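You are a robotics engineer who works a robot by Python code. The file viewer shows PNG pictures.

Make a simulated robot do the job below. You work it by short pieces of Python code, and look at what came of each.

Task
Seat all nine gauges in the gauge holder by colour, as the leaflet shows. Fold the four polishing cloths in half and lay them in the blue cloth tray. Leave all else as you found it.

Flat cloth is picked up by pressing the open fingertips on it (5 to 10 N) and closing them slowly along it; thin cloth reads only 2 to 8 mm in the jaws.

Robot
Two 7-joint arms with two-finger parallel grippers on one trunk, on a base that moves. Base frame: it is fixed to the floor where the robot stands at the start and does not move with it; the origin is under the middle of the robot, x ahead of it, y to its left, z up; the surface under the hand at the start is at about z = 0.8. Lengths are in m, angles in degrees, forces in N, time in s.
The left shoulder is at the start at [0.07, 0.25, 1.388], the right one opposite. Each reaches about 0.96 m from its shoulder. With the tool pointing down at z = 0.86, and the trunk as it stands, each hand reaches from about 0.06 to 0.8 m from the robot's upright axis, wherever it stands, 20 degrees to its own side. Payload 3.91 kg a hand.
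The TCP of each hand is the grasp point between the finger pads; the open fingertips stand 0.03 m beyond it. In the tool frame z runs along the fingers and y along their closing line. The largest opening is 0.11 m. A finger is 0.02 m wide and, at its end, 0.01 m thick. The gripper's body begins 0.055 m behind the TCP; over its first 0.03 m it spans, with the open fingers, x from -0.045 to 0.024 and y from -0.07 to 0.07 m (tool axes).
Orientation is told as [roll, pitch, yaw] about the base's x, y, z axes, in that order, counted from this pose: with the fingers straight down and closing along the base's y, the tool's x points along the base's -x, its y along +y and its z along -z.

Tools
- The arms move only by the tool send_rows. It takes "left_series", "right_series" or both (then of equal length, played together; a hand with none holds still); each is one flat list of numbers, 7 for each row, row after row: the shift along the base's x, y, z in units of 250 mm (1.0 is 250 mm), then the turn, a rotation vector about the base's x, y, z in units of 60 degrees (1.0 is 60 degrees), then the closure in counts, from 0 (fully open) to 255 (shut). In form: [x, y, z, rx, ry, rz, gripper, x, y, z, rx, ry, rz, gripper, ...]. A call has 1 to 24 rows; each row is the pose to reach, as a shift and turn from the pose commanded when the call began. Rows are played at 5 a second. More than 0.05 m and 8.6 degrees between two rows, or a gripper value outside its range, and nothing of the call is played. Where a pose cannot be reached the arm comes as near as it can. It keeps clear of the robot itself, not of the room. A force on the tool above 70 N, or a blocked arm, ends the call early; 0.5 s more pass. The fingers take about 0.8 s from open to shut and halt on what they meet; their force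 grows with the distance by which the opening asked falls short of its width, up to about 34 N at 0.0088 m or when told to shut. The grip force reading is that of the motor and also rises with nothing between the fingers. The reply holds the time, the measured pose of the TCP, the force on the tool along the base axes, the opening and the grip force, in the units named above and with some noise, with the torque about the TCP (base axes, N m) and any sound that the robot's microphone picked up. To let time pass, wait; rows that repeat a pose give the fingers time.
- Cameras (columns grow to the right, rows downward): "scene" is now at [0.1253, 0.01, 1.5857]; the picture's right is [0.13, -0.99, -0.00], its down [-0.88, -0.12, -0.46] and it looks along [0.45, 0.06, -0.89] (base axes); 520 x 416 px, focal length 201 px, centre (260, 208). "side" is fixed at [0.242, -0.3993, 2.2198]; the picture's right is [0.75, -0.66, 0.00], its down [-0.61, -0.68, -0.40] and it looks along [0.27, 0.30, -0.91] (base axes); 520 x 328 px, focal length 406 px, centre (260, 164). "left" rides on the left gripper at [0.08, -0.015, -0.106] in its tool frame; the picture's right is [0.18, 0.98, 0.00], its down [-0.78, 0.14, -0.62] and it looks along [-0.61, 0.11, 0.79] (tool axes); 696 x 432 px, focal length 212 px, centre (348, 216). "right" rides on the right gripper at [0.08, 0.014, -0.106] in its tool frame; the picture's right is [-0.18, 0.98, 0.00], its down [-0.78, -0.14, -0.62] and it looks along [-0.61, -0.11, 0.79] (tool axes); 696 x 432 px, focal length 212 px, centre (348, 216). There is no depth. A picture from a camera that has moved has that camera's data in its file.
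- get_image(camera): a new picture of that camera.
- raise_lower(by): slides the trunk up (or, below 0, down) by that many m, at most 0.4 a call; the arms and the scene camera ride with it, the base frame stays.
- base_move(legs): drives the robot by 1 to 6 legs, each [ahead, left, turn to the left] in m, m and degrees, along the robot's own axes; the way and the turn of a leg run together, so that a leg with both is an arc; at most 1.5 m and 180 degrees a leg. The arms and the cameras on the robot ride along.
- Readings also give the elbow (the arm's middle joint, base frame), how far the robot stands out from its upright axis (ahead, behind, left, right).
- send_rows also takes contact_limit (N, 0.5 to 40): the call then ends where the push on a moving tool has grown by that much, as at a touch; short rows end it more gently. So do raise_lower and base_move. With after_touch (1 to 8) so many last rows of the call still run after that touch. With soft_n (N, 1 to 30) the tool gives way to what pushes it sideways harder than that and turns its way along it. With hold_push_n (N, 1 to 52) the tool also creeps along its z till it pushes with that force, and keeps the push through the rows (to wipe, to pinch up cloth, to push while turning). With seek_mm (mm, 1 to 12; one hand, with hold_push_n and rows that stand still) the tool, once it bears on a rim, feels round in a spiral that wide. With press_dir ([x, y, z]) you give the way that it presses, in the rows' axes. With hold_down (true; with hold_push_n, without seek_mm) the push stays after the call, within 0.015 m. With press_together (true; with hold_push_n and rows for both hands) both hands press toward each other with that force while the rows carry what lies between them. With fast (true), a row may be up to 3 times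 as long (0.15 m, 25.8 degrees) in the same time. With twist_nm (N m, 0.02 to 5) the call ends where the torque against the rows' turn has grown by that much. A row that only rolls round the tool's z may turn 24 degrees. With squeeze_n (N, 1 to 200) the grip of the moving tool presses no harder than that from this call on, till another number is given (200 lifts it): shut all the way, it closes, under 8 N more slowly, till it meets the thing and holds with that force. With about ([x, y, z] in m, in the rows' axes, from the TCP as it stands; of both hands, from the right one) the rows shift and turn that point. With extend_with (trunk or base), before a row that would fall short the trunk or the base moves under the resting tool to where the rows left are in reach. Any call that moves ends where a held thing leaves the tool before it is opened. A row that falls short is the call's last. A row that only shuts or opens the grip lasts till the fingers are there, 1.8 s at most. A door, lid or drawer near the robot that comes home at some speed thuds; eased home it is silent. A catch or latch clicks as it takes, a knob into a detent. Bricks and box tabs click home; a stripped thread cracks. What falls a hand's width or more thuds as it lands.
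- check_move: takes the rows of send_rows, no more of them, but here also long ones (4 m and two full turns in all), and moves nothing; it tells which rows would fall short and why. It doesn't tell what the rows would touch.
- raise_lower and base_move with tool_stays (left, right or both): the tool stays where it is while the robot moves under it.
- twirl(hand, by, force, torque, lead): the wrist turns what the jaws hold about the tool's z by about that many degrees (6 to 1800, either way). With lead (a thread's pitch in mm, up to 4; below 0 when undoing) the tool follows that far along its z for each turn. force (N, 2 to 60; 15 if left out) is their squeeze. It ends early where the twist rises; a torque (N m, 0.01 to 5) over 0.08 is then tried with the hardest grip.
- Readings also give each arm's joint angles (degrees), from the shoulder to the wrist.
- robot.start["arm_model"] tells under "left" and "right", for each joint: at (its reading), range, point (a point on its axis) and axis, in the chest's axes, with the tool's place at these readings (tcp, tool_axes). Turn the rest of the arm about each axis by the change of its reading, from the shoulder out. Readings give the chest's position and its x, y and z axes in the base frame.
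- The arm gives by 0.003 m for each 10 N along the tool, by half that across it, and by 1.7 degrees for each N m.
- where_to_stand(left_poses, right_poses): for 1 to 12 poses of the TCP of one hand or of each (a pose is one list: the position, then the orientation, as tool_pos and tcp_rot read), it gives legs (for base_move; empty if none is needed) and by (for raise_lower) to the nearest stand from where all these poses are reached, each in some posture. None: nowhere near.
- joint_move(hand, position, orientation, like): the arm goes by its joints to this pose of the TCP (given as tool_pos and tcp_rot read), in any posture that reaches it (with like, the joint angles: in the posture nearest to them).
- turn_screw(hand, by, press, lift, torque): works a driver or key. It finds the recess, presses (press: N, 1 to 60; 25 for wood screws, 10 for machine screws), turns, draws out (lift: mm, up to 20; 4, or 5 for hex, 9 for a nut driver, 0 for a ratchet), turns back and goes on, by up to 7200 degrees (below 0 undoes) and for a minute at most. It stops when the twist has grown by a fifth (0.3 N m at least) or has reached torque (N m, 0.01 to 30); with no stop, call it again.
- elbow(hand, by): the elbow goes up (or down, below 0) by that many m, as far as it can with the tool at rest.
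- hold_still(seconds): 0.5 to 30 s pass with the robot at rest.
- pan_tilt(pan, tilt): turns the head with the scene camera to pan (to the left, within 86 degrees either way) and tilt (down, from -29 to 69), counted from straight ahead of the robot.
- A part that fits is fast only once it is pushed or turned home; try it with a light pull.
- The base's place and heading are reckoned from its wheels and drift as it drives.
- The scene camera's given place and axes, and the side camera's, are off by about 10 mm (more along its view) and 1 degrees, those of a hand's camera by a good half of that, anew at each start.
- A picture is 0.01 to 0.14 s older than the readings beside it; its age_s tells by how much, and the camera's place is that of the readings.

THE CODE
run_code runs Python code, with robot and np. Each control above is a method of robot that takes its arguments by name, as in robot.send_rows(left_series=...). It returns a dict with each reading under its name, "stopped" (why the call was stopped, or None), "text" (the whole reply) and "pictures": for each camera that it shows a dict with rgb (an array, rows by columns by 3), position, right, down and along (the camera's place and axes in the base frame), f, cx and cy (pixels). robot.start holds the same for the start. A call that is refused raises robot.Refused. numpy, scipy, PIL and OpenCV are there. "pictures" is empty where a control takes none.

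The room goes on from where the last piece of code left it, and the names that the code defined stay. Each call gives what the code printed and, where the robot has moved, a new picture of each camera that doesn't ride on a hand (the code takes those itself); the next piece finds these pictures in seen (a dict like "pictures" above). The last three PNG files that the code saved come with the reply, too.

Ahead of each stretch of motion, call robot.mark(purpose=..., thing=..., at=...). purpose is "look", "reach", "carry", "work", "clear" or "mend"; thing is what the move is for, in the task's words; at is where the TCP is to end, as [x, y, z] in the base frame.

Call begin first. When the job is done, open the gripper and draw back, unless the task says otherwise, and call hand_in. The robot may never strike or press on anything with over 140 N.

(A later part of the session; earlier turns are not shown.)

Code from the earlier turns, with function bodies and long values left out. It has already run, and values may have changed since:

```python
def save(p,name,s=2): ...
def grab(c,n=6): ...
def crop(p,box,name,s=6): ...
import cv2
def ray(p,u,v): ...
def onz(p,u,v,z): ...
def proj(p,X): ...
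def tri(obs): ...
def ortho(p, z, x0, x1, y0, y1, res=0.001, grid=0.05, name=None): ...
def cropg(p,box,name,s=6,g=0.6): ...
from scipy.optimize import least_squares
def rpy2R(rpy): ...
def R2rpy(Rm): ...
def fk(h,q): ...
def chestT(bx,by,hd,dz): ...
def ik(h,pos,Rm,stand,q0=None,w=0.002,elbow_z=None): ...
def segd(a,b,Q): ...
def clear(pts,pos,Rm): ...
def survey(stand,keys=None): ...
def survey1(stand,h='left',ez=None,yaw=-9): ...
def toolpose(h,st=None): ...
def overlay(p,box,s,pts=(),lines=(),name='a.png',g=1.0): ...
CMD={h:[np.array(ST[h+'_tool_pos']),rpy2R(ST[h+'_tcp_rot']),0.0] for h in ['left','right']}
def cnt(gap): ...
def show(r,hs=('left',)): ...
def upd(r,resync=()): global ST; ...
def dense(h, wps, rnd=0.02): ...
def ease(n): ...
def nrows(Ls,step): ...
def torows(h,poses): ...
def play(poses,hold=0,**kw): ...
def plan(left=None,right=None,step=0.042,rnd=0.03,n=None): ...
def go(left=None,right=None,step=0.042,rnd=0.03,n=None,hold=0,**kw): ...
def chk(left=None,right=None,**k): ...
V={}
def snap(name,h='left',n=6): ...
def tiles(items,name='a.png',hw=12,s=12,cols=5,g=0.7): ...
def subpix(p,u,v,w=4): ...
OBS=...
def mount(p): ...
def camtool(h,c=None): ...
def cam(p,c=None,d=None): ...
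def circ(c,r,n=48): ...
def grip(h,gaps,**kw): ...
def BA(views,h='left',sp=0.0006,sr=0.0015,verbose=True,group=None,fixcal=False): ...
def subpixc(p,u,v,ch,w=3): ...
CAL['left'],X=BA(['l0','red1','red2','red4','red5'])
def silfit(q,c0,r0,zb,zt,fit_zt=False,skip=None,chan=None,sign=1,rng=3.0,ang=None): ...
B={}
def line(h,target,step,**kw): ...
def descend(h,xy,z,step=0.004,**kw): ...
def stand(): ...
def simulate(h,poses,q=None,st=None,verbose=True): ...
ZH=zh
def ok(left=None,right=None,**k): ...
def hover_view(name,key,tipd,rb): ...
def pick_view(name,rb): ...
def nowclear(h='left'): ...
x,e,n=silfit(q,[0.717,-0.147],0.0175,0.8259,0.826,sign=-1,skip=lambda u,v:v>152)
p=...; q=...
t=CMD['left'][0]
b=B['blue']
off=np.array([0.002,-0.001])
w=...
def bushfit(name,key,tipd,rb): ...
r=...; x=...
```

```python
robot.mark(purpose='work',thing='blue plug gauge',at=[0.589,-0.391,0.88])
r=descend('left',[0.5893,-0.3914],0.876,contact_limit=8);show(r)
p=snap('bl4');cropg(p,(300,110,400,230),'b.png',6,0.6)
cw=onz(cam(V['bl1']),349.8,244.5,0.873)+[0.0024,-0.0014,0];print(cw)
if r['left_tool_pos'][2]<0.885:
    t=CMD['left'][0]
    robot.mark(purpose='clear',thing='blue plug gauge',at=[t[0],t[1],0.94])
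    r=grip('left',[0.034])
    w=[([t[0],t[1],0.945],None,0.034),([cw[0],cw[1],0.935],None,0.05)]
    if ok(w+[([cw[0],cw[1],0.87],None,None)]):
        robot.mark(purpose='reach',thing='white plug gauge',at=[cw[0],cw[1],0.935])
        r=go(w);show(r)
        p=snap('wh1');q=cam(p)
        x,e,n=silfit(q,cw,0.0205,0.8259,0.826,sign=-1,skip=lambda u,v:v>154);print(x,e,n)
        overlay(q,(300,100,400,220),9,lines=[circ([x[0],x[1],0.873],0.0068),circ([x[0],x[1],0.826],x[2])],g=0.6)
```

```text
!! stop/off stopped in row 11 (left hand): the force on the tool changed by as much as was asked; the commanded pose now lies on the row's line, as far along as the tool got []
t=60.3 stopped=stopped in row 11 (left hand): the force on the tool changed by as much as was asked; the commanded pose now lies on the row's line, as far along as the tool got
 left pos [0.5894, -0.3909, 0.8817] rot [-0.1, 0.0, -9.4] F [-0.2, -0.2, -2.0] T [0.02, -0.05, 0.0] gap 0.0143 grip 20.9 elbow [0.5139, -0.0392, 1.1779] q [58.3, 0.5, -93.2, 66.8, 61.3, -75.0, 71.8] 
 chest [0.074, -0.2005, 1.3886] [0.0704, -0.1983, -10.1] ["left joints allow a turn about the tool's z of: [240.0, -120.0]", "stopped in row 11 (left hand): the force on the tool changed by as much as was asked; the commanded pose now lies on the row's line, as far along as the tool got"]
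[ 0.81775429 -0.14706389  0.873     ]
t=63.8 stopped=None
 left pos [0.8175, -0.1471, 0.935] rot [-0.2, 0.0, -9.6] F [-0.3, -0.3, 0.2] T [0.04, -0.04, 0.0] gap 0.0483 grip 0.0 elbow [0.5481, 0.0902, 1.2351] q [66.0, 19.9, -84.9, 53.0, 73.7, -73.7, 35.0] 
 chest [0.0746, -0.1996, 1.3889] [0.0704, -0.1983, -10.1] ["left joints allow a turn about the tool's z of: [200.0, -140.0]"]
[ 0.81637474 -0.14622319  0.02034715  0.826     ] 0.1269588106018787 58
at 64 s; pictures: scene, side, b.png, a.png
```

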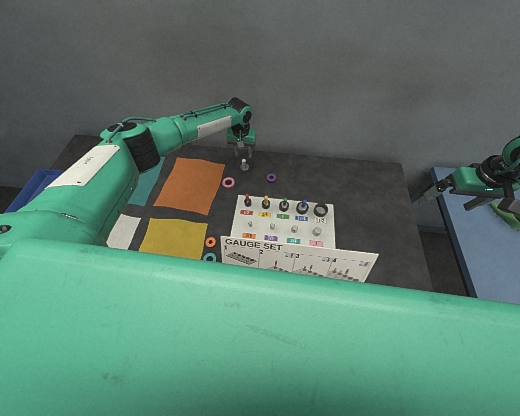

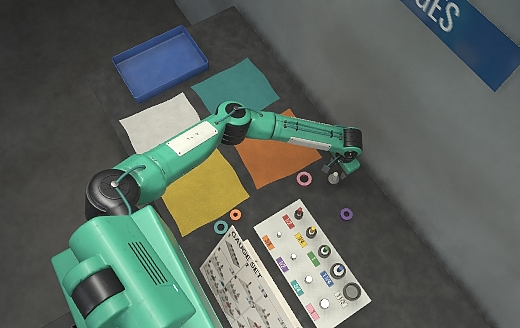

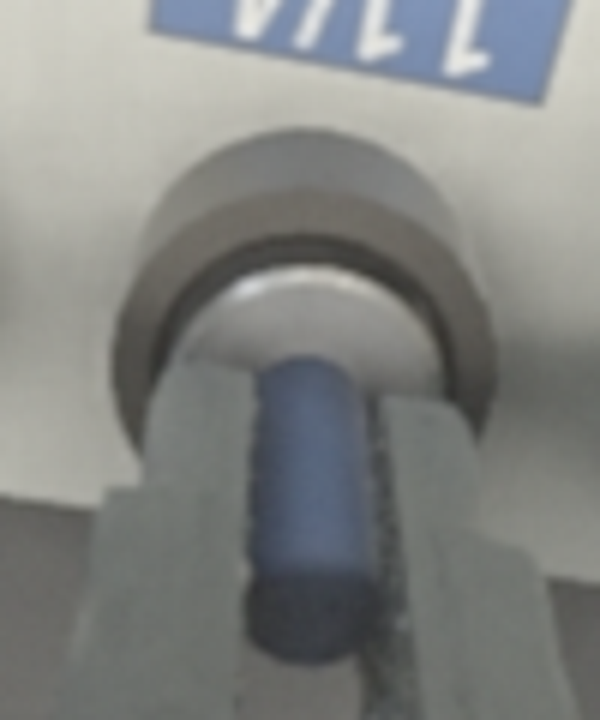

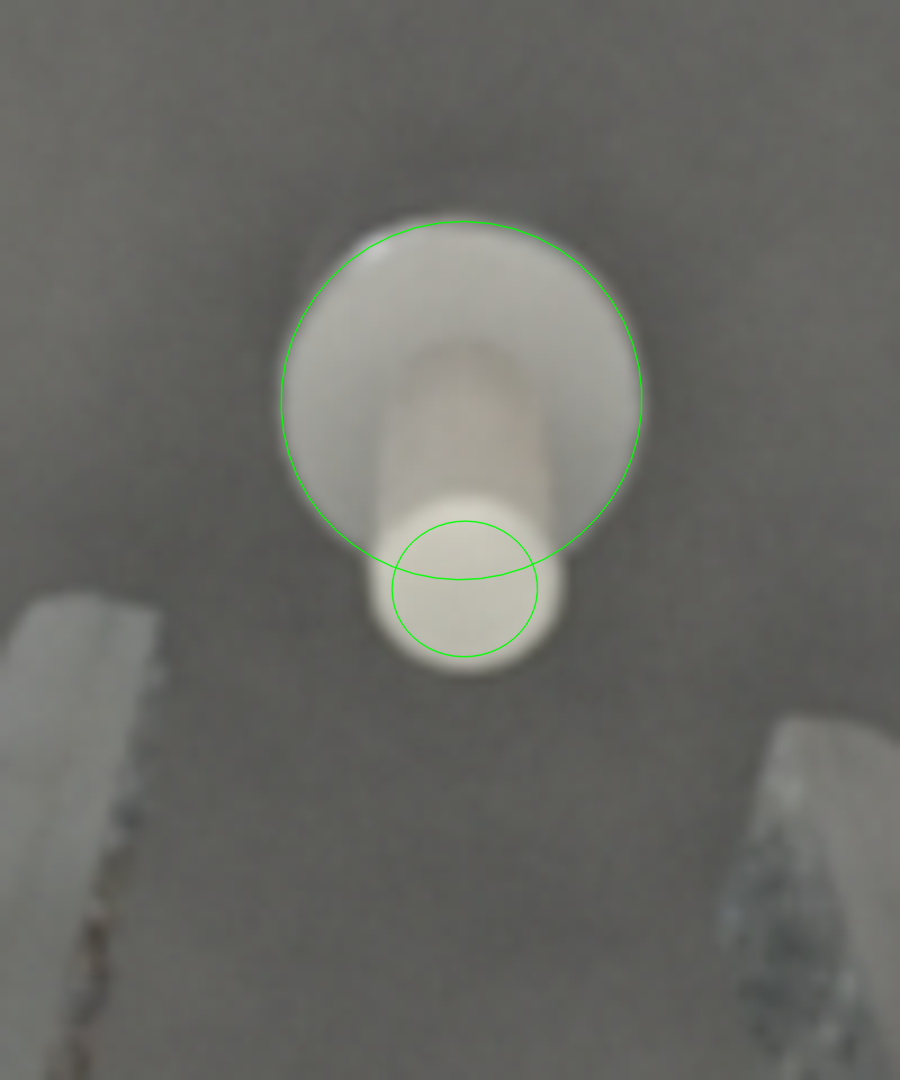

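```python
robot.mark(purpose='reach',thing='white plug gauge',at=[0.8164,-0.1462,0.87])
r=go([([0.8164,-0.1462,0.91],None,0.045),([0.8164,-0.1462,0.870],None,0.038)],step=0.026,rnd=0.015);show(r)
p=snap('wh2');q=cam(p);t,Rm=toolpose('left')
overlay(q,(300,130,400,250),6,lines=[circ([t[0],t[1],0.873],0.009),circ([t[0],t[1],0.826],0.0203)],g=0.6,name='b.png')
x,e,n=silfit(q,t,0.0203,0.8259,0.826,sign=-1,skip=lambda u,v:v>168);print(x,e,n)
if np.linalg.norm(x[:2]-t[:2])<0.002:
    t=CMD['left'][0]
    r=grip('left',[0.027,0.019,0.0]);show(r)
    b=B['white'];off=np.array([0.001,-0.0007])
    w=[([t[0]-0.003,t[1],0.905],None,None),([0.66,-0.43,0.94],None,None),([b[0]+off[0],b[1]+off[1],0.94],None,None),([b[0]+off[0],b[1]+off[1],0.918],None,None)]
    if 0.012<r['left_finger_gap']<0.022 and ok(w):
        robot.mark(purpose='carry',thing='white plug gauge',at=[b[0],b[1],0.918])
        r=go(w,rnd=0.025);show(r);nowclear()
        x=bushfit('wh3','white',0.0705,0.0205)
```

```text
t=65.1 stopped=None
 left pos [0.8162, -0.146, 0.8695] rot [-0.1, 0.2, -9.5] F [-0.1, 0.0, 0.2] T [0.0, -0.02, 0.01] gap 0.0391 grip 0.1 elbow [0.5369, 0.0581, 1.2041] q [61.4, 14.9, -84.2, 42.1, 72.3, -68.4, 29.8] 
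 chest [0.0745, -0.1996, 1.3889] [0.0704, -0.1983, -10.1] ["left joints allow a turn about the tool's z of: [200.0, -140.0]"]
[ 0.81536422 -0.14619475  0.02002185  0.826     ] 0.17861502184710565 36
t=66.5 stopped=None
 left pos [0.8157, -0.1462, 0.87] rot [0.2, 0.0, -9.5] F [-0.7, -0.3, 0.4] T [-0.07, 0.04, 0.01] gap 0.0168 grip 16.6 elbow [0.537, 0.0589, 1.2041] q [61.4, 15.0, -84.4, 42.5, 71.9, -68.4, 30.3] 
 chest [0.0743, -0.1997, 1.3889] [0.0704, -0.1983, -10.1] ["left joints allow a turn about the tool's z of: [200.0, -140.0]"]
t=69.9 stopped=None
 left pos [0.5757, -0.4677, 0.9169] rot [0.0, 0.2, -9.5] F [-0.2, 0.0, -3.1] T [0.01, -0.04, 0.01] gap 0.0168 grip 20.1 elbow [0.501, -0.111, 1.196] q [60.4, -10.1, -91.6, 57.7, 63.1, -77.9, 71.8] 
 chest [0.0743, -0.2012, 1.3886] [0.0704, -0.1983, -10.1] ["left joints allow a turn about the tool's z of: [240.0, -110.0]"]
arm/cam clearance to leaflet (np.float64(0.112), np.float64(0.139))
bush [ 0.5754 -0.4679  0.0282  0.834 ] 0.09 53 tip [ 0.5755 -0.4677  0.8464] cmd [ 0.5758 -0.4683  0.918 ]
at 70 s; pictures: scene, side, b.png, a.png
```

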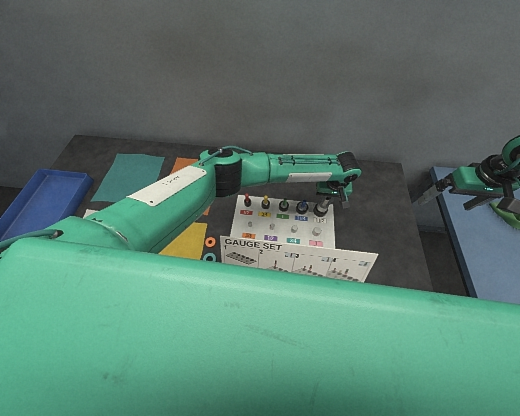

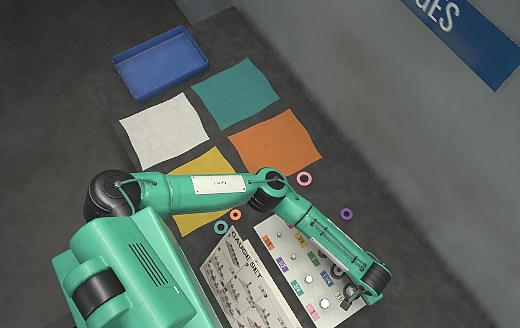

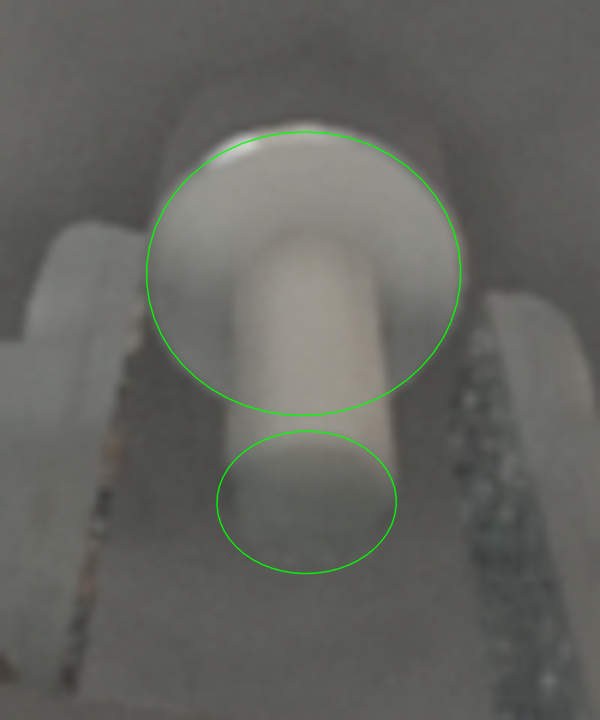

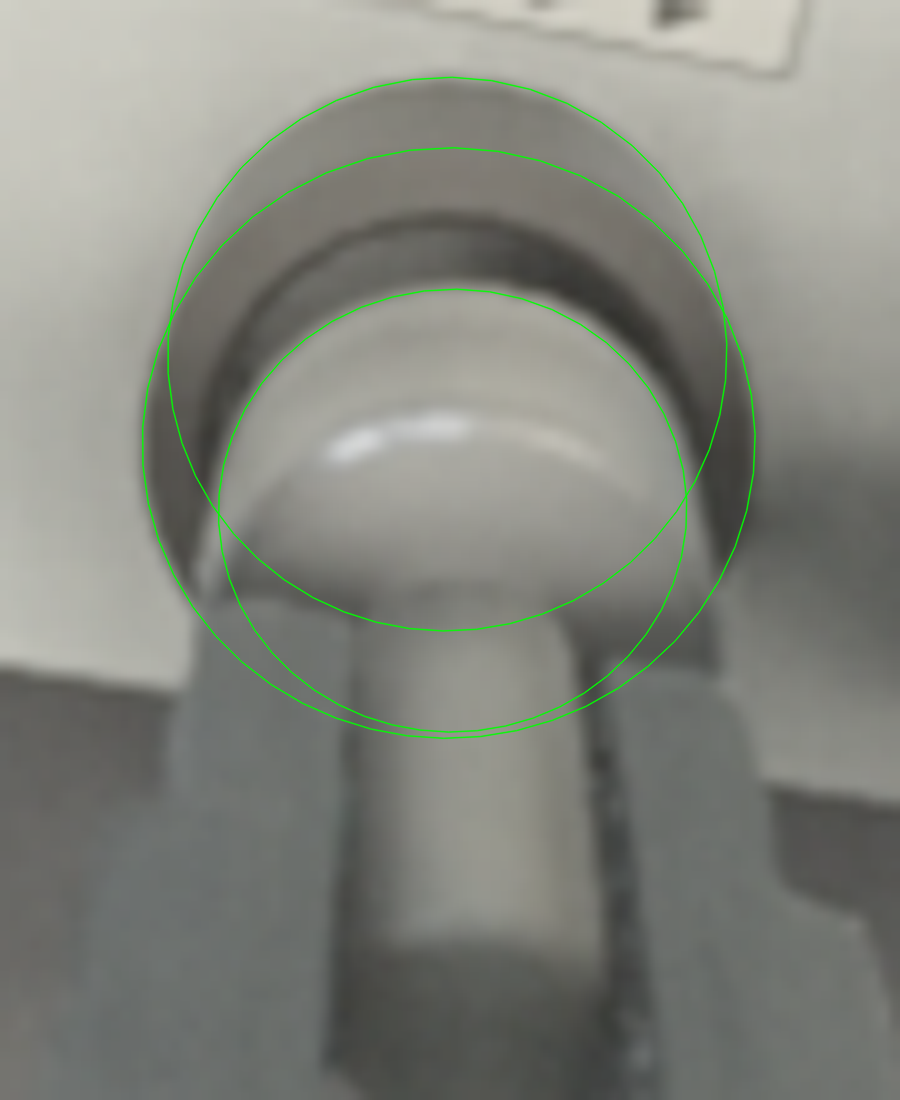

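```python
robot.mark(purpose='work',thing='white plug gauge',at=[0.5757,-0.468,0.88])
r=descend('left',[0.5760,-0.4684],0.876,contact_limit=9);show(r)
p=snap('wh4');cropg(p,(300,110,400,230),'b.png',6,0.6)
if r['left_tool_pos'][2]<0.885:
    t=CMD['left'][0]
    robot.mark(purpose='clear',thing='white plug gauge',at=[t[0],t[1],0.94])
    r=grip('left',[0.038])
    w=[([t[0],t[1],0.945],None,0.038),([0.57,-0.06,0.945],None,0.06),([0.458,-0.008,0.895],None,0.066)]
    simulate('left',plan(w)['left'])
    if ok(w):
        robot.mark(purpose='reach',thing='orange ring gauge',at=[0.458,-0.008,0.895])
        r=go(w);show(r);nowclear()
        p=snap('or1');q=cam(p);save(p,'c.png')
```

```text
!! stop/off stopped in row 11 (left hand): the force on the tool changed by as much as was asked; the commanded pose now lies on the row's line, as far along as the tool got []
t=72.9 stopped=stopped in row 11 (left hand): the force on the tool changed by as much as was asked; the commanded pose now lies on the row's line, as far along as the tool got
 left pos [0.5761, -0.469, 0.8811] rot [0.0, 0.2, -9.5] F [0.1, -0.1, -2.6] T [0.02, -0.01, 0.0] gap 0.0168 grip 20.5 elbow [0.4871, -0.122, 1.1832] q [58.0, -12.0, -93.3, 51.7, 62.6, -74.1, 69.2] 
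 chest [0.074, -0.2013, 1.3888] [0.0704, -0.1983, -10.1] ["left joints allow a turn about the tool's z of: [240.0, -110.0]", "stopped in row 11 (left hand): the force on the tool changed by as much as was asked; the commanded pose now lies on the row's line, as far along as the tool got"]
min clear arm 0.063 cam 0.067 body 0.063, max err 0.0000; end q [  50.   57. -100.  121.   47.  -67.   75.] elbow [0.415 0.326 1.24 ]
t=78.1 stopped=None
 left pos [0.457, -0.0072, 0.895] rot [0.0, 0.0, -9.7] F [-0.2, -0.2, 0.2] T [0.03, -0.03, 0.01] gap 0.0668 grip 0.0 elbow [0.4128, 0.329, 1.24] q [50.4, 57.8, -99.7, 122.0, 46.2, -67.5, 75.7] 
 chest [0.0731, -0.1984, 1.3885] [0.0704, -0.1983, -10.1] ["left joints allow a turn about the tool's z of: [270.0, -180.0]"]
arm/cam clearance to leaflet (np.float64(0.061), np.float64(0.074))
at 78 s; pictures: scene, side, b.png, c.png
```

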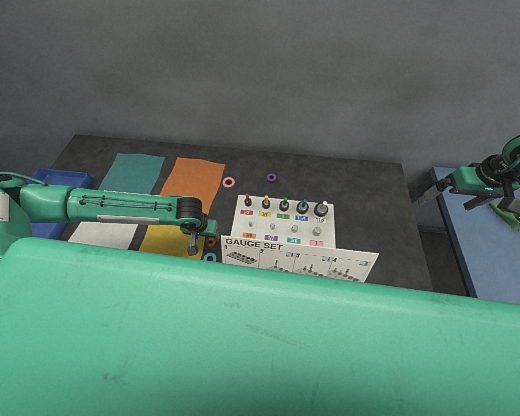

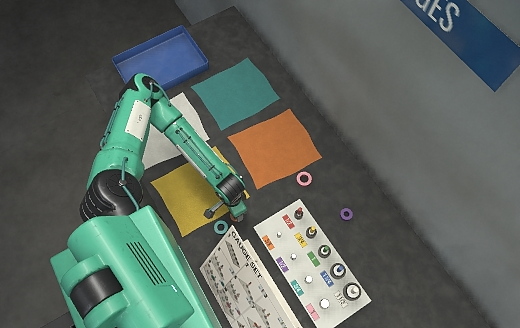

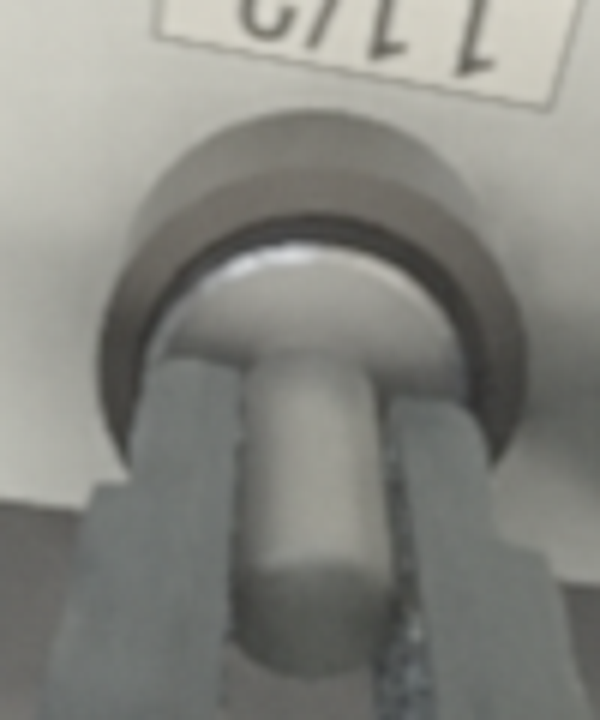

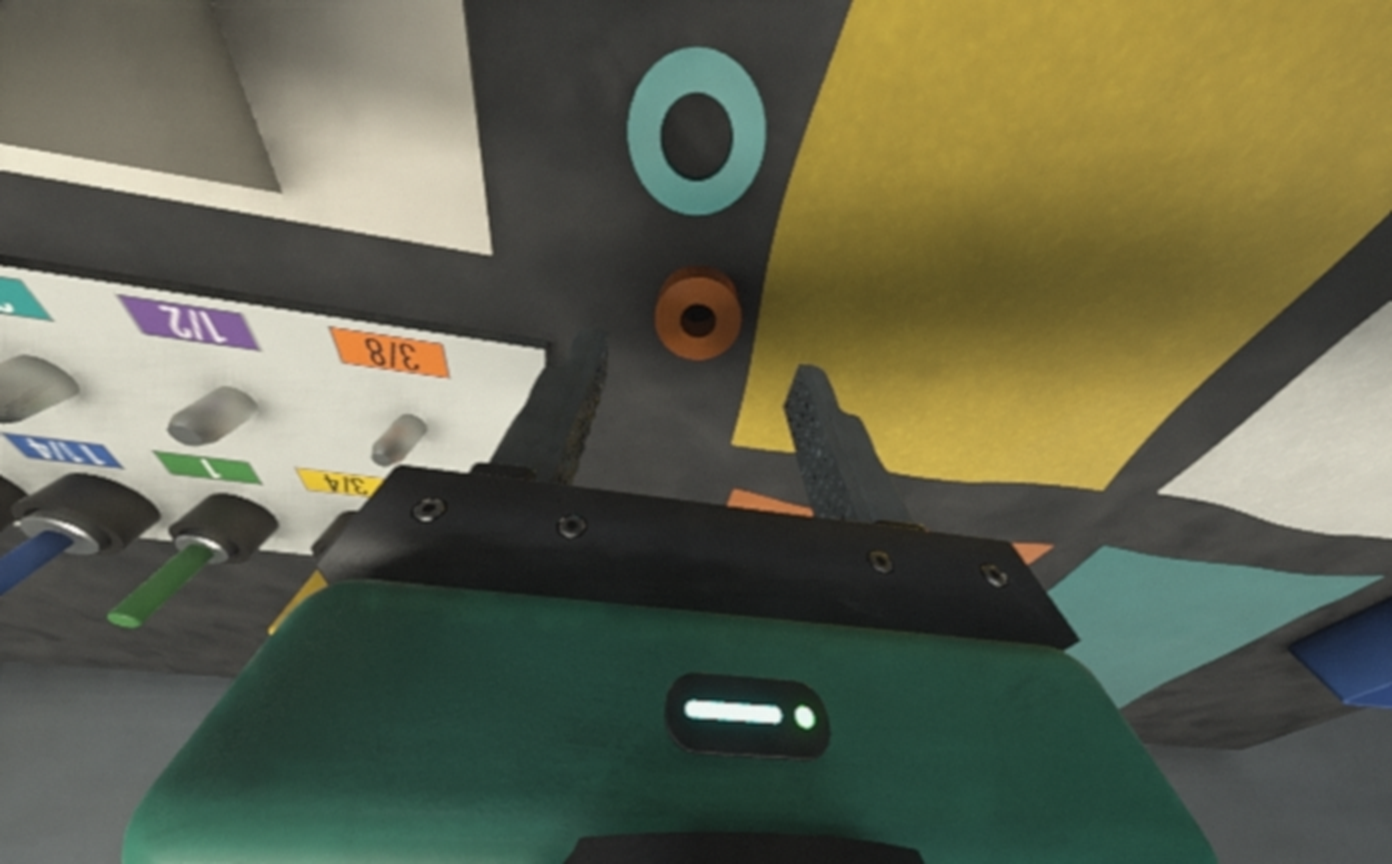

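```python
q=cam(V['or1']);q5=cam(V['red5']);q4=cam(V['red4'])
def blobc(p,u,v,thr=235,w=22):
    g=np.asarray(p['rgb']).mean(2);m=(g>thr).astype(np.uint8);n,l=cv2.connectedComponents(m);k=l[int(v),int(u)];yy,xx=np.nonzero(l==k);return xx.mean()+0.5,yy.mean()+0.5,len(xx)
tops={n:blobc(q5,*uv) for n,uv in {'orange':(330,56),'purple':(228,36),'teal':(116,13)}.items()};print(tops)
print('or post',tri([(q5,*tops['orange'][:2]),(q,191.5,227.5),(q4,51.5,93)]))
print('pu post',tri([(q5,*tops['purple'][:2]),(q,93.5,216)]))
for n in tops: print(n,onz(q5,*tops[n][:2],0.840))
print('labO2/3 here',onz(q,*subpixc(q,221.5,172,2),ZH),onz(q,*subpixc(q,224.5,188.5,2),ZH),X['labO2'],X['labO3'])
rgb=np.asarray(q['rgb']);sat=rgb.max(2)-rgb.min(2)
x,e,n=silfit(q,[0.458,-0.008],0.021,0.80,0.816,chan=rgb[...,0],sign=-1,fit_zt=True);print('orange',x,e,n);xo=x
x2,e,n=silfit(q,[0.389,-0.006],0.025,0.80,0.816,chan=rgb[...,1],sign=-1);print('teal',x2,e,n)
overlay(q,(290,10,410,200),6,lines=[circ([x[0],x[1],0.8],x[2]),circ([x[0],x[1],x[3]],x[2]),circ([x2[0],x2[1],0.816],x2[2])],g=0.6)
tiles([(q,191.5,227.5,'or'),(q4,51.5,93,'or'),(q,93.5,216,'pu')],name='b.png',cols=3,hw=16)
```

```text
{'orange': (np.float64(330.45238095238096), np.float64(56.464285714285715), 84), 'purple': (np.float64(228.08333333333334), np.float64(35.65350877192982), 228), 'teal': (np.float64(117.15459610027855), np.float64(11.767409470752089), 359)}
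or post (array([ 0.52165466, -0.16734433,  0.83841119]), [array([-0.1, -1.4]), array([-0.4, -0.3]), array([1.3, 1.7])])
pu post (array([ 0.5081764 , -0.25697861,  0.83793265]), [array([0.6, 0.6]), array([-0.8, -0.2])])
orange [ 0.5226586  -0.16716706  0.84      ]
purple [ 0.50781968 -0.25648096  0.84      ]
teal [ 0.49241392 -0.34379485  0.84      ]
labO2/3 here [ 0.47426472 -0.13270176  0.8103749 ] [ 0.49323039 -0.13615745  0.8103749 ] [ 0.47184568 -0.13329654  0.81043476] [ 0.49233448 -0.1358571   0.81037343]
orange [ 0.45796868 -0.00815026  0.01936553  0.81880191] 0.09099586566190755 76
teal [ 0.39050056 -0.00941902  0.02452382  0.816     ] 0.05797236469918712 90
at 78 s; pictures: a.png, b.png
```

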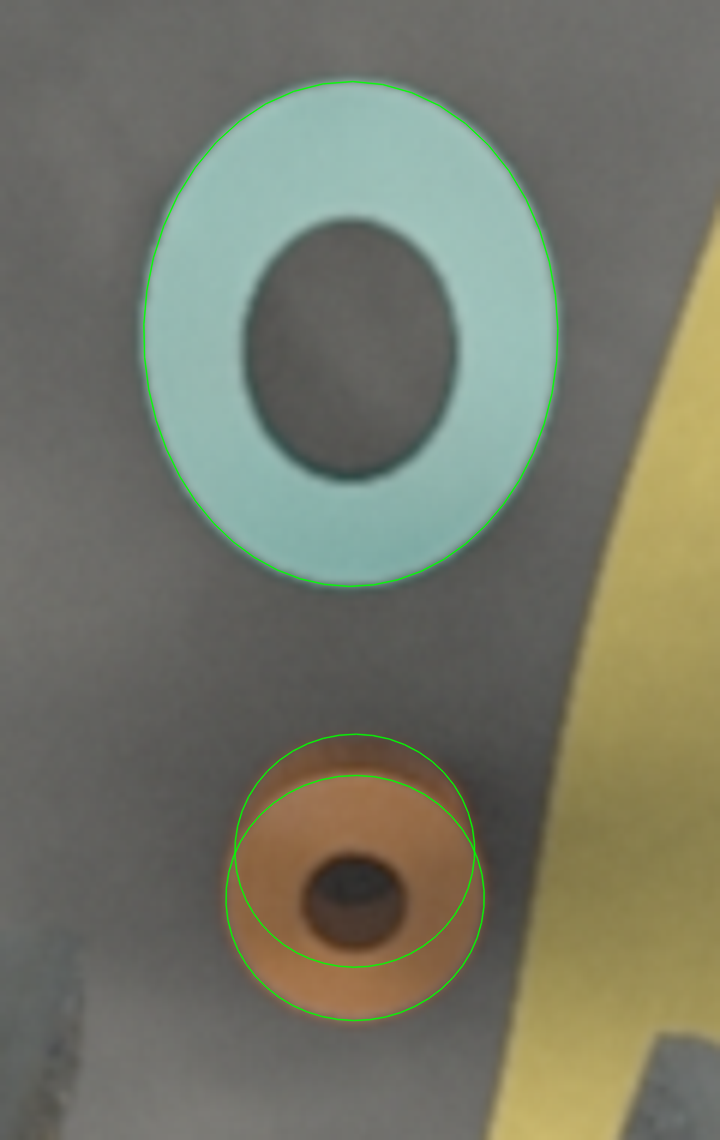

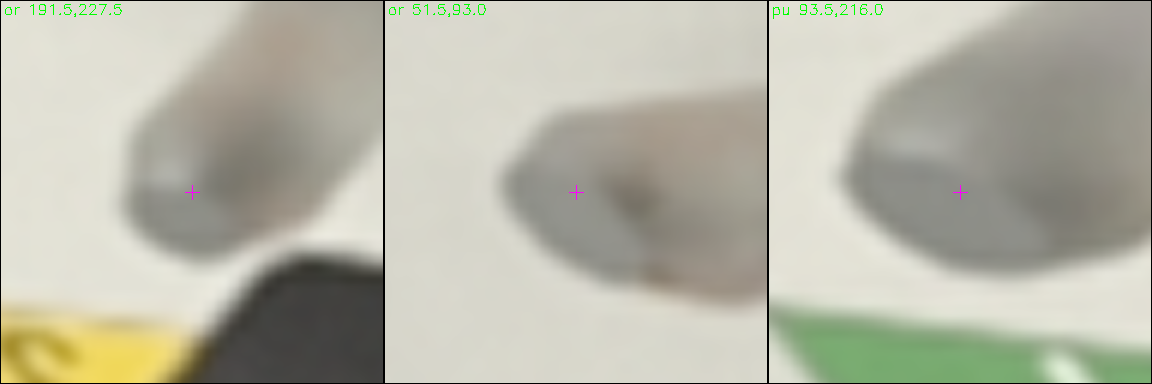

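```python
robot.mark(purpose='reach',thing='orange ring gauge',at=[0.4585,-0.0085,0.834])
r=go([([0.4588,-0.0087,0.865],None,0.058),([0.4588,-0.0087,0.834],None,0.054)],step=0.022,rnd=0.015);show(r);nowclear()
p=snap('or2');q=cam(p);t,Rm=toolpose('left')
rgb=np.asarray(q['rgb'])
x,e,n=silfit(q,t,0.0194,0.80,0.817,chan=rgb[...,0],sign=-1,fit_zt=True);print('orange',x,e,n)
print('hole tri',tri([(cam(V['or1']),290+354/6,10+902/6),(q,*proj(q,[x[0],x[1],x[3]]))]))
overlay(q,(290,120,410,240),8,lines=[circ([x[0],x[1],0.8],x[2]),circ([x[0],x[1],x[3]],x[2])],g=0.6);
```

```text
t=79.6 stopped=None
 left pos [0.4579, -0.0088, 0.8341] rot [0.1, 0.3, -9.7] F [-0.2, -0.1, 0.2] T [0.01, -0.04, 0.01] gap 0.0538 grip 0.0 elbow [0.4161, 0.3091, 1.2109] q [46.6, 53.4, -101.5, 113.3, 43.0, -62.2, 75.4] 
 chest [0.0731, -0.1985, 1.3885] [0.0704, -0.1983, -10.1] ["left joints allow a turn about the tool's z of: [270.0, -180.0]"]
arm/cam clearance to leaflet (np.float64(0.063), np.float64(0.079))
orange [ 0.45735396 -0.0079803   0.01936308  0.8180304 ] 0.10145872334028999 66
hole tri (array([ 0.45867316, -0.00806985,  0.81599203]), [array([ 0.2, -0. ]), array([-0.2,  0. ])])
at 80 s; pictures: scene, side, a.png
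```

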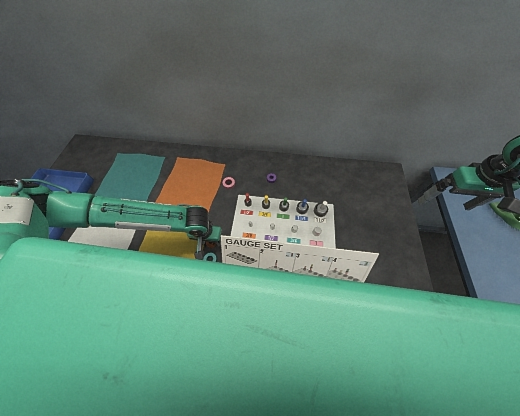

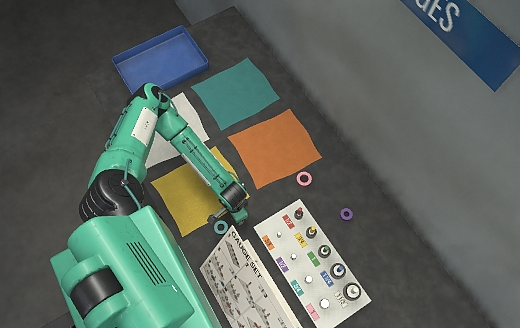

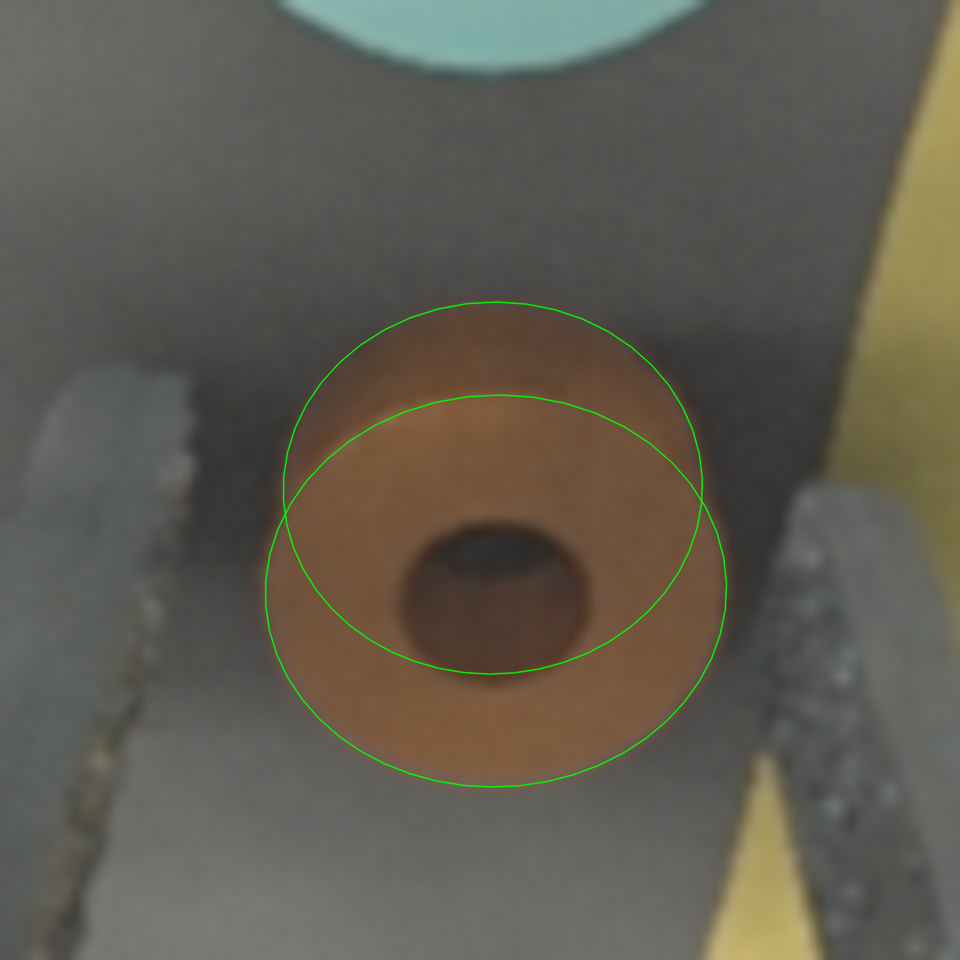

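```python
t=CMD['left'][0]
robot.mark(purpose='reach',thing='orange ring gauge',at=list(map(float,t)))
r=grip('left',[0.046,0.039,0.0]);show(r)
PO={'orange':np.array([0.5226,-0.1672]),'purple':np.array([0.5078,-0.2571]),'teal':np.array([0.493,-0.347]),'pink':np.array([0.4782,-0.4369])}
w=[([t[0]+0.002,t[1],0.875],None,None),([0.52,-0.05,0.895],None,None),([0.537,-0.135,0.895],None,None)]
if 0.033<r['left_finger_gap']<0.042 and ok(w):
    robot.mark(purpose='carry',thing='orange ring gauge',at=[0.5226,-0.167,0.89])
    r=go(w,rnd=0.025);show(r);nowclear()
    p=snap('or3');q=cam(p);t,Rm=toolpose('left')
    overlay(q,(250,90,410,240),7,lines=[circ([*PO['orange'],ZH],0.0062),circ([*PO['orange'],0.839],0.0045),circ(t+Rm@[0,0,0.018],0.0196),circ(t+Rm@[0,0,0.036],0.0196)],g=0.8);
    save(p,'b.png')
```

```text
t=80.9 stopped=None
 left pos [0.4572, -0.0086, 0.834] rot [-0.2, -0.1, -9.7] F [-0.1, 0.2, 0.3] T [0.02, -0.05, 0.01] gap 0.0386 grip 21.9 elbow [0.4151, 0.311, 1.2111] q [46.4, 53.7, -101.5, 113.6, 42.4, -61.9, 75.7] 
 chest [0.0732, -0.1983, 1.3884] [0.0704, -0.1983, -10.1] ["left joints allow a turn about the tool's z of: [270.0, -180.0]"]
t=83.6 stopped=None
 left pos [0.5362, -0.1341, 0.8946] rot [0.2, 0.1, -9.6] F [0.0, 0.4, -1.3] T [-0.06, -0.01, 0.01] gap 0.0385 grip 22.1 elbow [0.4891, 0.2161, 1.2031] q [55.8, 37.9, -96.0, 106.4, 55.0, -73.5, 75.8] 
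 chest [0.0738, -0.199, 1.3892] [0.0704, -0.1983, -10.1] ["left joints allow a turn about the tool's z of: [270.0, -160.0]"]
arm/cam clearance to leaflet (np.float64(0.089), np.float64(0.062))
at 84 s; pictures: scene, side, a.png, b.png
```

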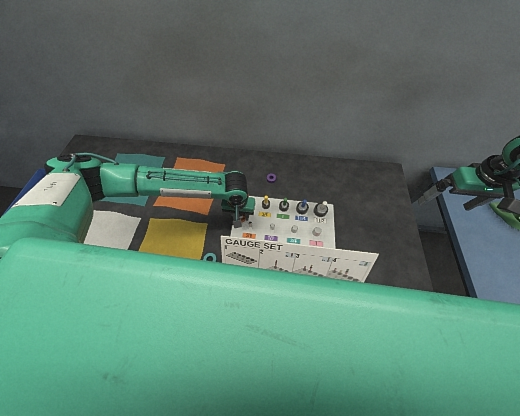

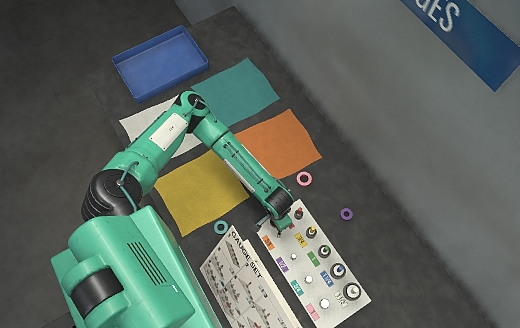

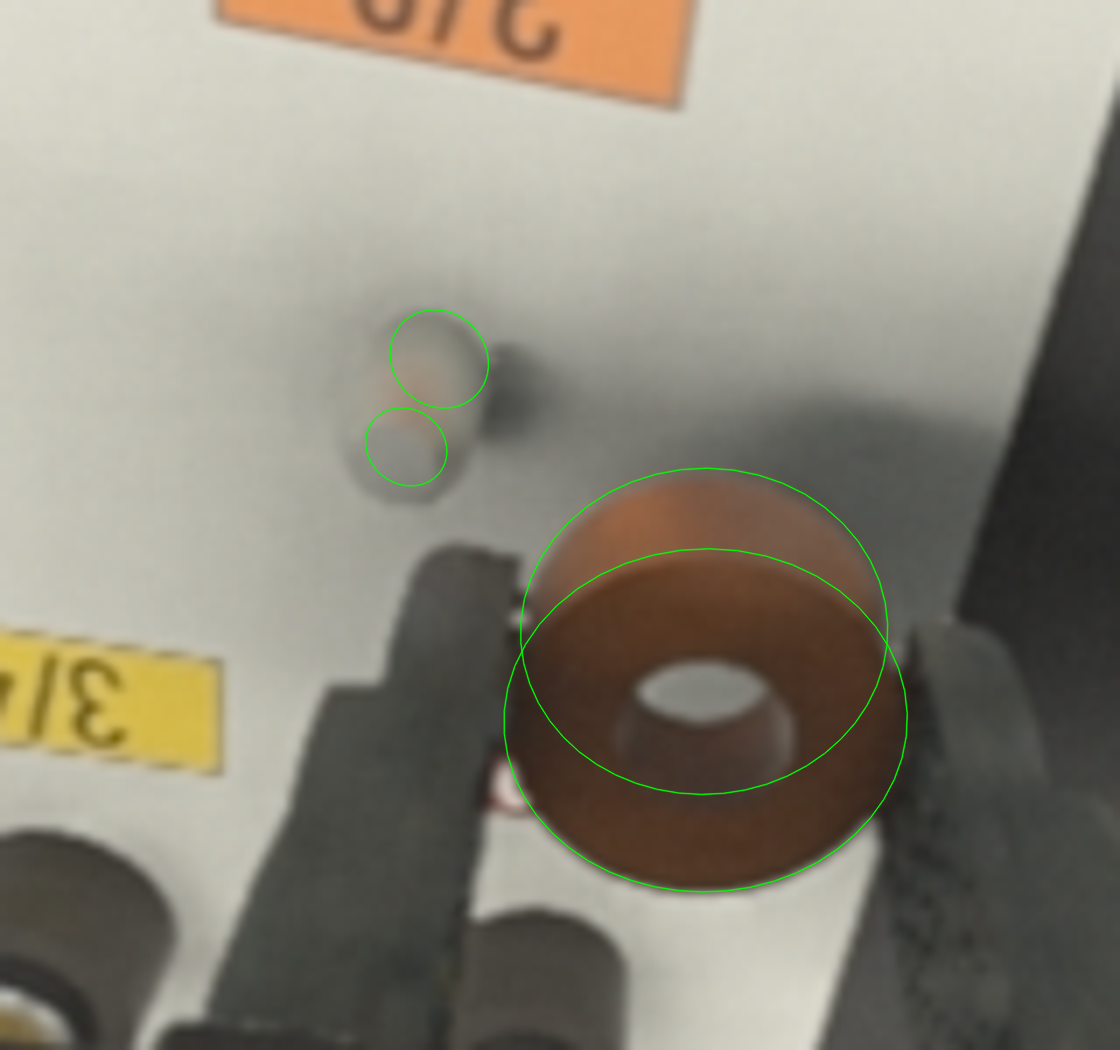

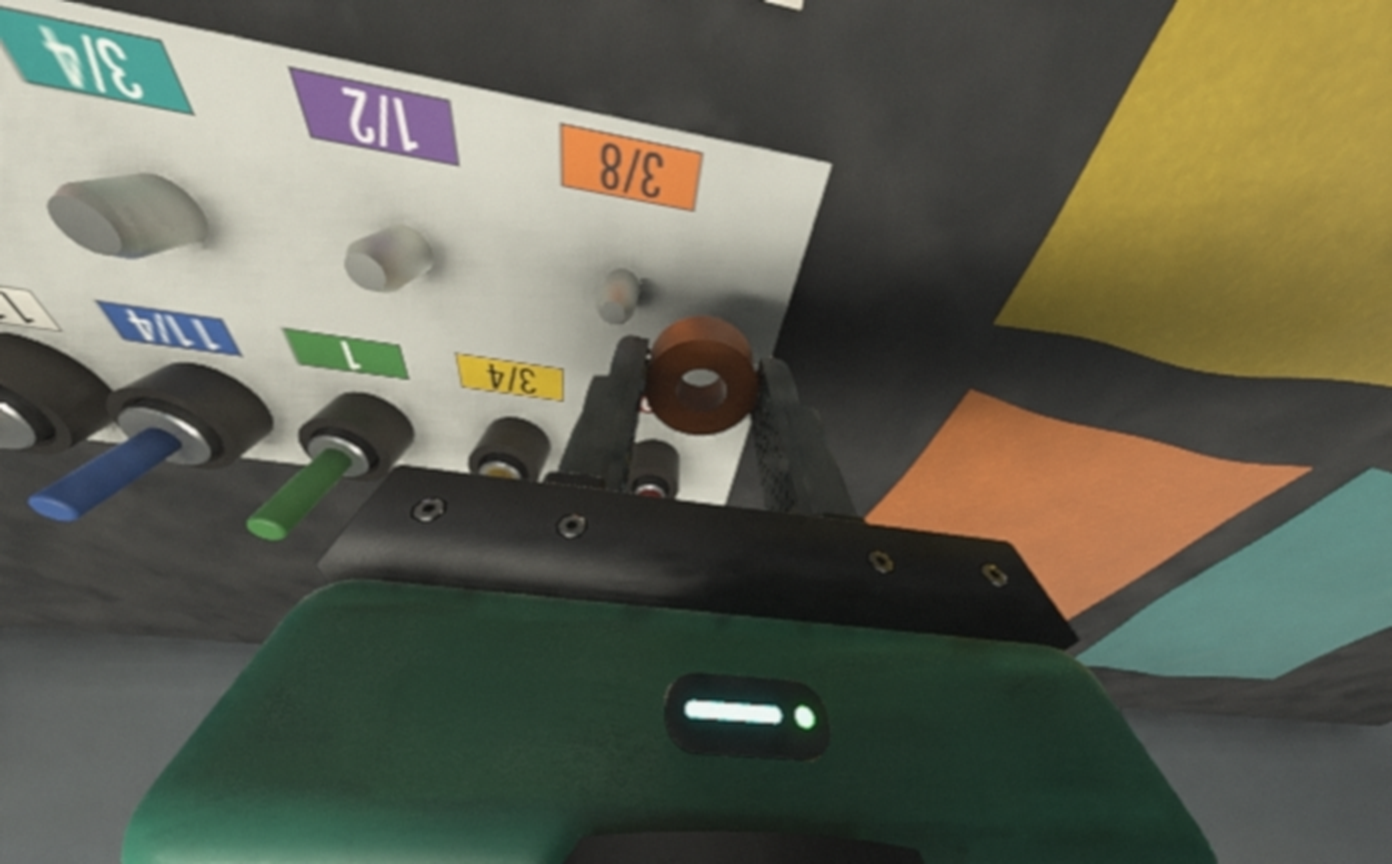

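```python
p=V['or3'];q=cam(p)
pts={'labO1':(280.5,62),'labO2':(351.5,76.5),'labO3':(347.5,105.5),'labO4':(281,93),'labY1':(228,176),'labY2':(281.5,184.5),'labY3':(281.5,200.5),'labY4':(230.5,192.5)}
OBS['or3']={n:subpixc(p,*uv,2) for n,uv in pts.items()}
for n in OBS['or3']:
    if n in X: print(n,np.round(onz(q,*OBS['or3'][n],ZH)-X[n],4))
names=[n for n in OBS['or3'] if n in X]
s=least_squares(lambda d:np.r_[(proj(q,np.array([X[n] for n in names])+d)-np.array([OBS['or3'][n] for n in names])).ravel(),d[2]/0.005],np.zeros(3));print(s.x,np.round(s.fun,1))
tiles([(q,307.8,155.7,'or'),(q,183,135.5,'pu'),(q,42.5,111.5,'te')],name='b.png',cols=3,hw=24,s=9,g=1.3)
for n,uv in {'orange':(307.8,155.7),'purple':(183,135.5),'teal':(42.5,111.5)}.items():
    print(n,onz(q,*uv,0.839+s.x[2]),tri([(dict(q,position=q['position']-s.x),*uv),(q5,*tops[n][:2])]))
```

```text
labO2 [ 0.0021 -0.0004 -0.0001]
labO3 [ 0.0015 -0.001   0.    ]
labY1 [ 0.0018 -0.0015 -0.    ]
labY2 [ 0.0015 -0.001  -0.0001]
labY3 [ 0.0019 -0.0013 -0.    ]
labY4 [ 0.0019 -0.0011  0.0001]
[ 0.00166782 -0.00090794  0.00039469] [-0.7 -0.7  0.2  0.3  0.4  0.1  0.1  0.4  0.2  0.   0.  -0.   0.1]
orange [ 0.52393371 -0.16742359  0.83939469] (array([ 0.52280222, -0.1670676 ,  0.83750698]), [array([-0.3, -0.1]), array([0.3, 0.1])])
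purple [ 0.50926223 -0.25773462  0.83939469] (array([ 0.50774747, -0.25712255,  0.83857147]), [array([0., 0.]), array([-0., -0.])])
teal [ 0.49388266 -0.34675161  0.83939469] (array([ 0.49216574, -0.34390416,  0.84020823]), [array([0.8, 0.4]), array([-0.5, -0.4])])
at 84 s; pictures: b.png
```

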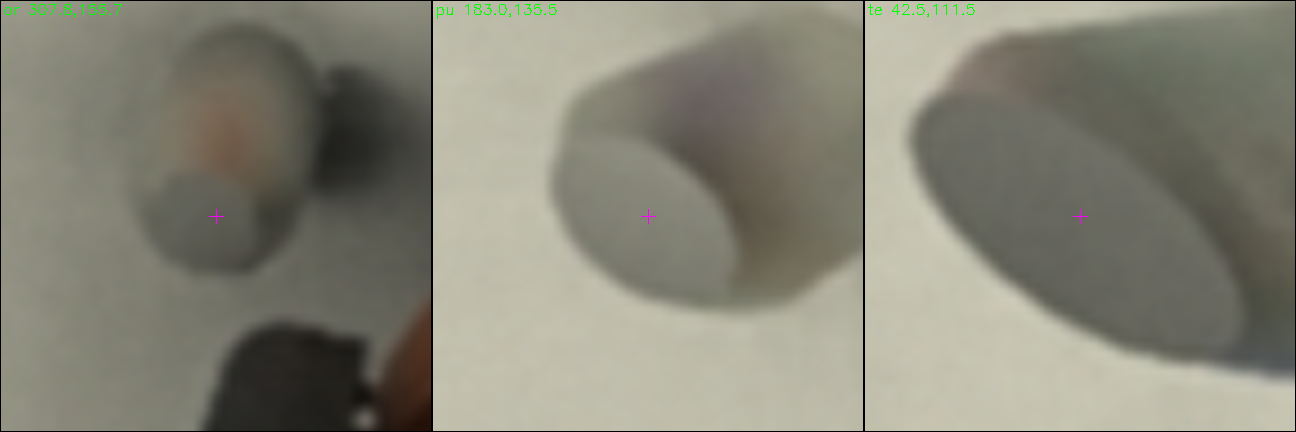

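```python
c=onz(q,306.6,156.4,0.840);print(c)
PO={'orange':c[:2],'purple':onz(q,182.7,135.9,0.840)[:2],'teal':onz(q,42.3,112.2,0.840)[:2]};print(PO)
robot.mark(purpose='carry',thing='orange ring gauge',at=[c[0],c[1],0.846])
r=go([([c[0]-0.0002,c[1],0.893],None,None),([c[0]-0.0002,c[1],0.882],None,None)],step=0.018,rnd=0.008);show(r)
def tipxy(d):
    t,Rm=toolpose('left');return (t+Rm@[0,0,d])[:2]
err=c[:2]-[0.0003,0]-tipxy(0.036);print('err',err)
xy=CMD['left'][0][:2]+np.clip(err,-0.001,0.001)*0.7
robot.mark(purpose='work',thing='orange ring gauge',at=[c[0],c[1],0.846])
r=descend('left',xy,0.841,contact_limit=6);show(r)
p=snap('or4');cropg(p,(290,120,410,240),'a.png',7,0.6)
```

```text
[ 0.52426264 -0.16830736  0.84      ]
{'orange': array([ 0.52426264, -0.16830736]), 'purple': array([ 0.50936001, -0.25763257]), 'teal': array([ 0.49419357, -0.34648137])}
t=84.8 stopped=None
 left pos [0.5234, -0.1677, 0.8814] rot [0.2, 0.1, -9.6] F [-0.1, 0.1, -1.1] T [-0.01, -0.01, 0.01] gap 0.0385 grip 22.2 elbow [0.4931, 0.1848, 1.1842] q [54.0, 33.0, -95.9, 104.0, 53.2, -74.5, 78.5] 
 chest [0.0738, -0.199, 1.3892] [0.0704, -0.1983, -10.1] ["left joints allow a turn about the tool's z of: [270.0, -160.0]"]
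err [ 0.00060364 -0.00074175]
!! stop/off stopped in row 11 (left hand): the force on the tool changed by as much as was asked; the commanded pose now lies on the row's line, as far along as the tool got []
t=87.7 stopped=stopped in row 11 (left hand): the force on the tool changed by as much as was asked; the commanded pose now lies on the row's line, as far along as the tool got
 left pos [0.5237, -0.1684, 0.8465] rot [0.2, 0.1, -9.6] F [-0.2, 0.3, -1.1] T [-0.05, -0.03, 0.0] gap 0.0385 grip 22.0 elbow [0.4879, 0.1769, 1.1711] q [52.0, 31.5, -97.3, 99.6, 51.4, -71.1, 77.5] 
 chest [0.0739, -0.1993, 1.3888] [0.0704, -0.1983, -10.1] ["left joints allow a turn about the tool's z of: [270.0, -160.0]", "stopped in row 11 (left hand): the force on the tool changed by as much as was asked; the commanded pose now lies on the row's line, as far along as the tool got"]
at 88 s; pictures: scene, side, a.png
```

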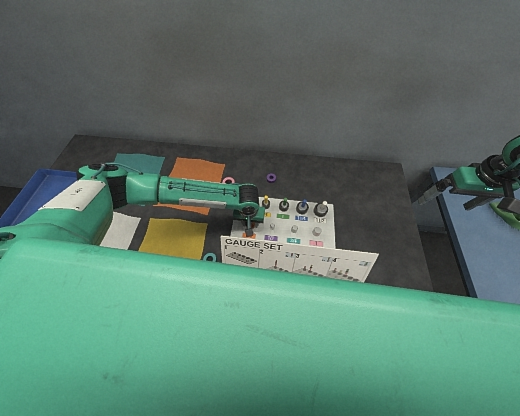

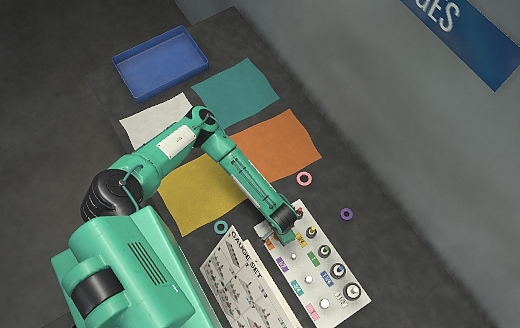

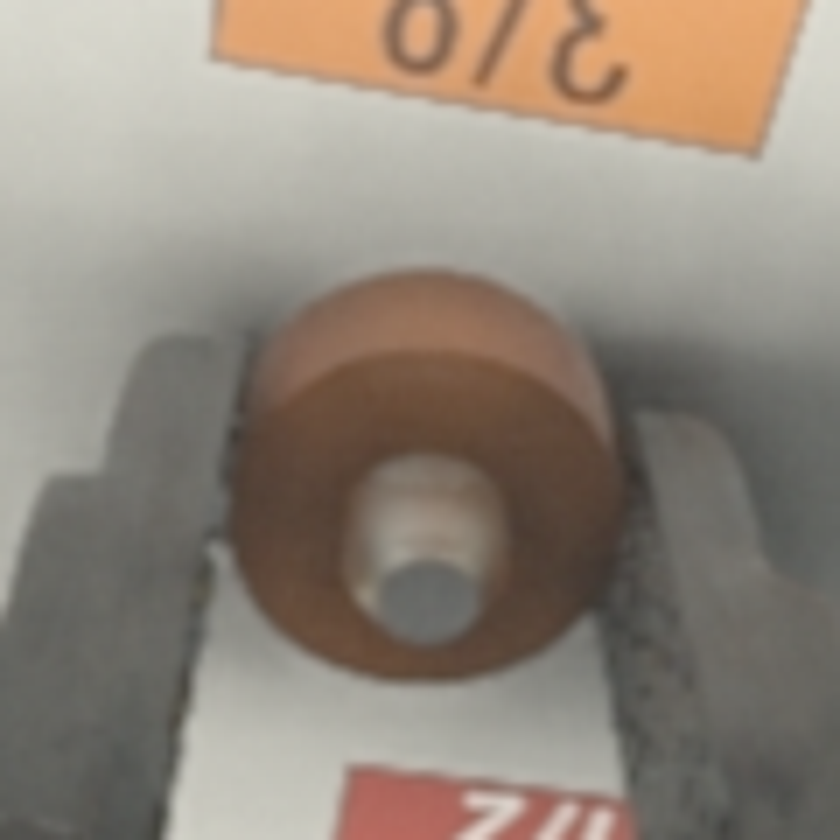

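```python
cp=onz(cam(V['bl1']),245.5,174,0.818)+[0.002,-0.001,0];print(cp)
t=CMD['left'][0]
robot.mark(purpose='clear',thing='orange ring gauge',at=[t[0],t[1],0.93])
r=grip('left',[0.056])
w=[([t[0],t[1],0.935],None,0.056),([0.69,-0.245,0.94],None,0.066),([cp[0],cp[1],0.89],None,0.066)]
def ringfit(name,c,r0,ch,zt=0.818,skip=None):
    p=snap(name);q=cam(p);rgb=np.asarray(q['rgb']);chan=rgb@np.array(ch,float)
    x,e,n=silfit(q,c,r0,zt-0.018,zt,chan=chan,sign=-1,skip=skip);print(name,np.round(x,4),round(e,2),n)
    overlay(q,(280,100,420,240),6,lines=[circ([x[0],x[1],zt-0.018],x[2]),circ([x[0],x[1],x[3]],x[2])],g=0.6);return x
if ok(w):
    robot.mark(purpose='reach',thing='purple ring gauge',at=[cp[0],cp[1],0.89])
    r=go(w);show(r)
    x=ringfit('pu1',cp,0.021,[1,-2,2])
```

```text
[ 0.75736832 -0.27028186  0.818     ]
t=91.1 stopped=None
 left pos [0.7575, -0.2702, 0.8897] rot [0.2, 0.3, -9.6] F [-0.5, 0.2, 1.0] T [-0.03, -0.06, 0.01] gap 0.0665 grip 0.1 elbow [0.5371, 0.005, 1.205] q [62.3, 7.3, -87.0, 49.1, 69.0, -72.0, 45.0] 
 chest [0.0743, -0.2001, 1.3887] [0.0704, -0.1983, -10.1] ["left joints allow a turn about the tool's z of: [210.0, -130.0]"]
pu1 [ 0.7569 -0.2701  0.0216  0.818 ] 0.17 82
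at 91 s; pictures: scene, side, a.png
```

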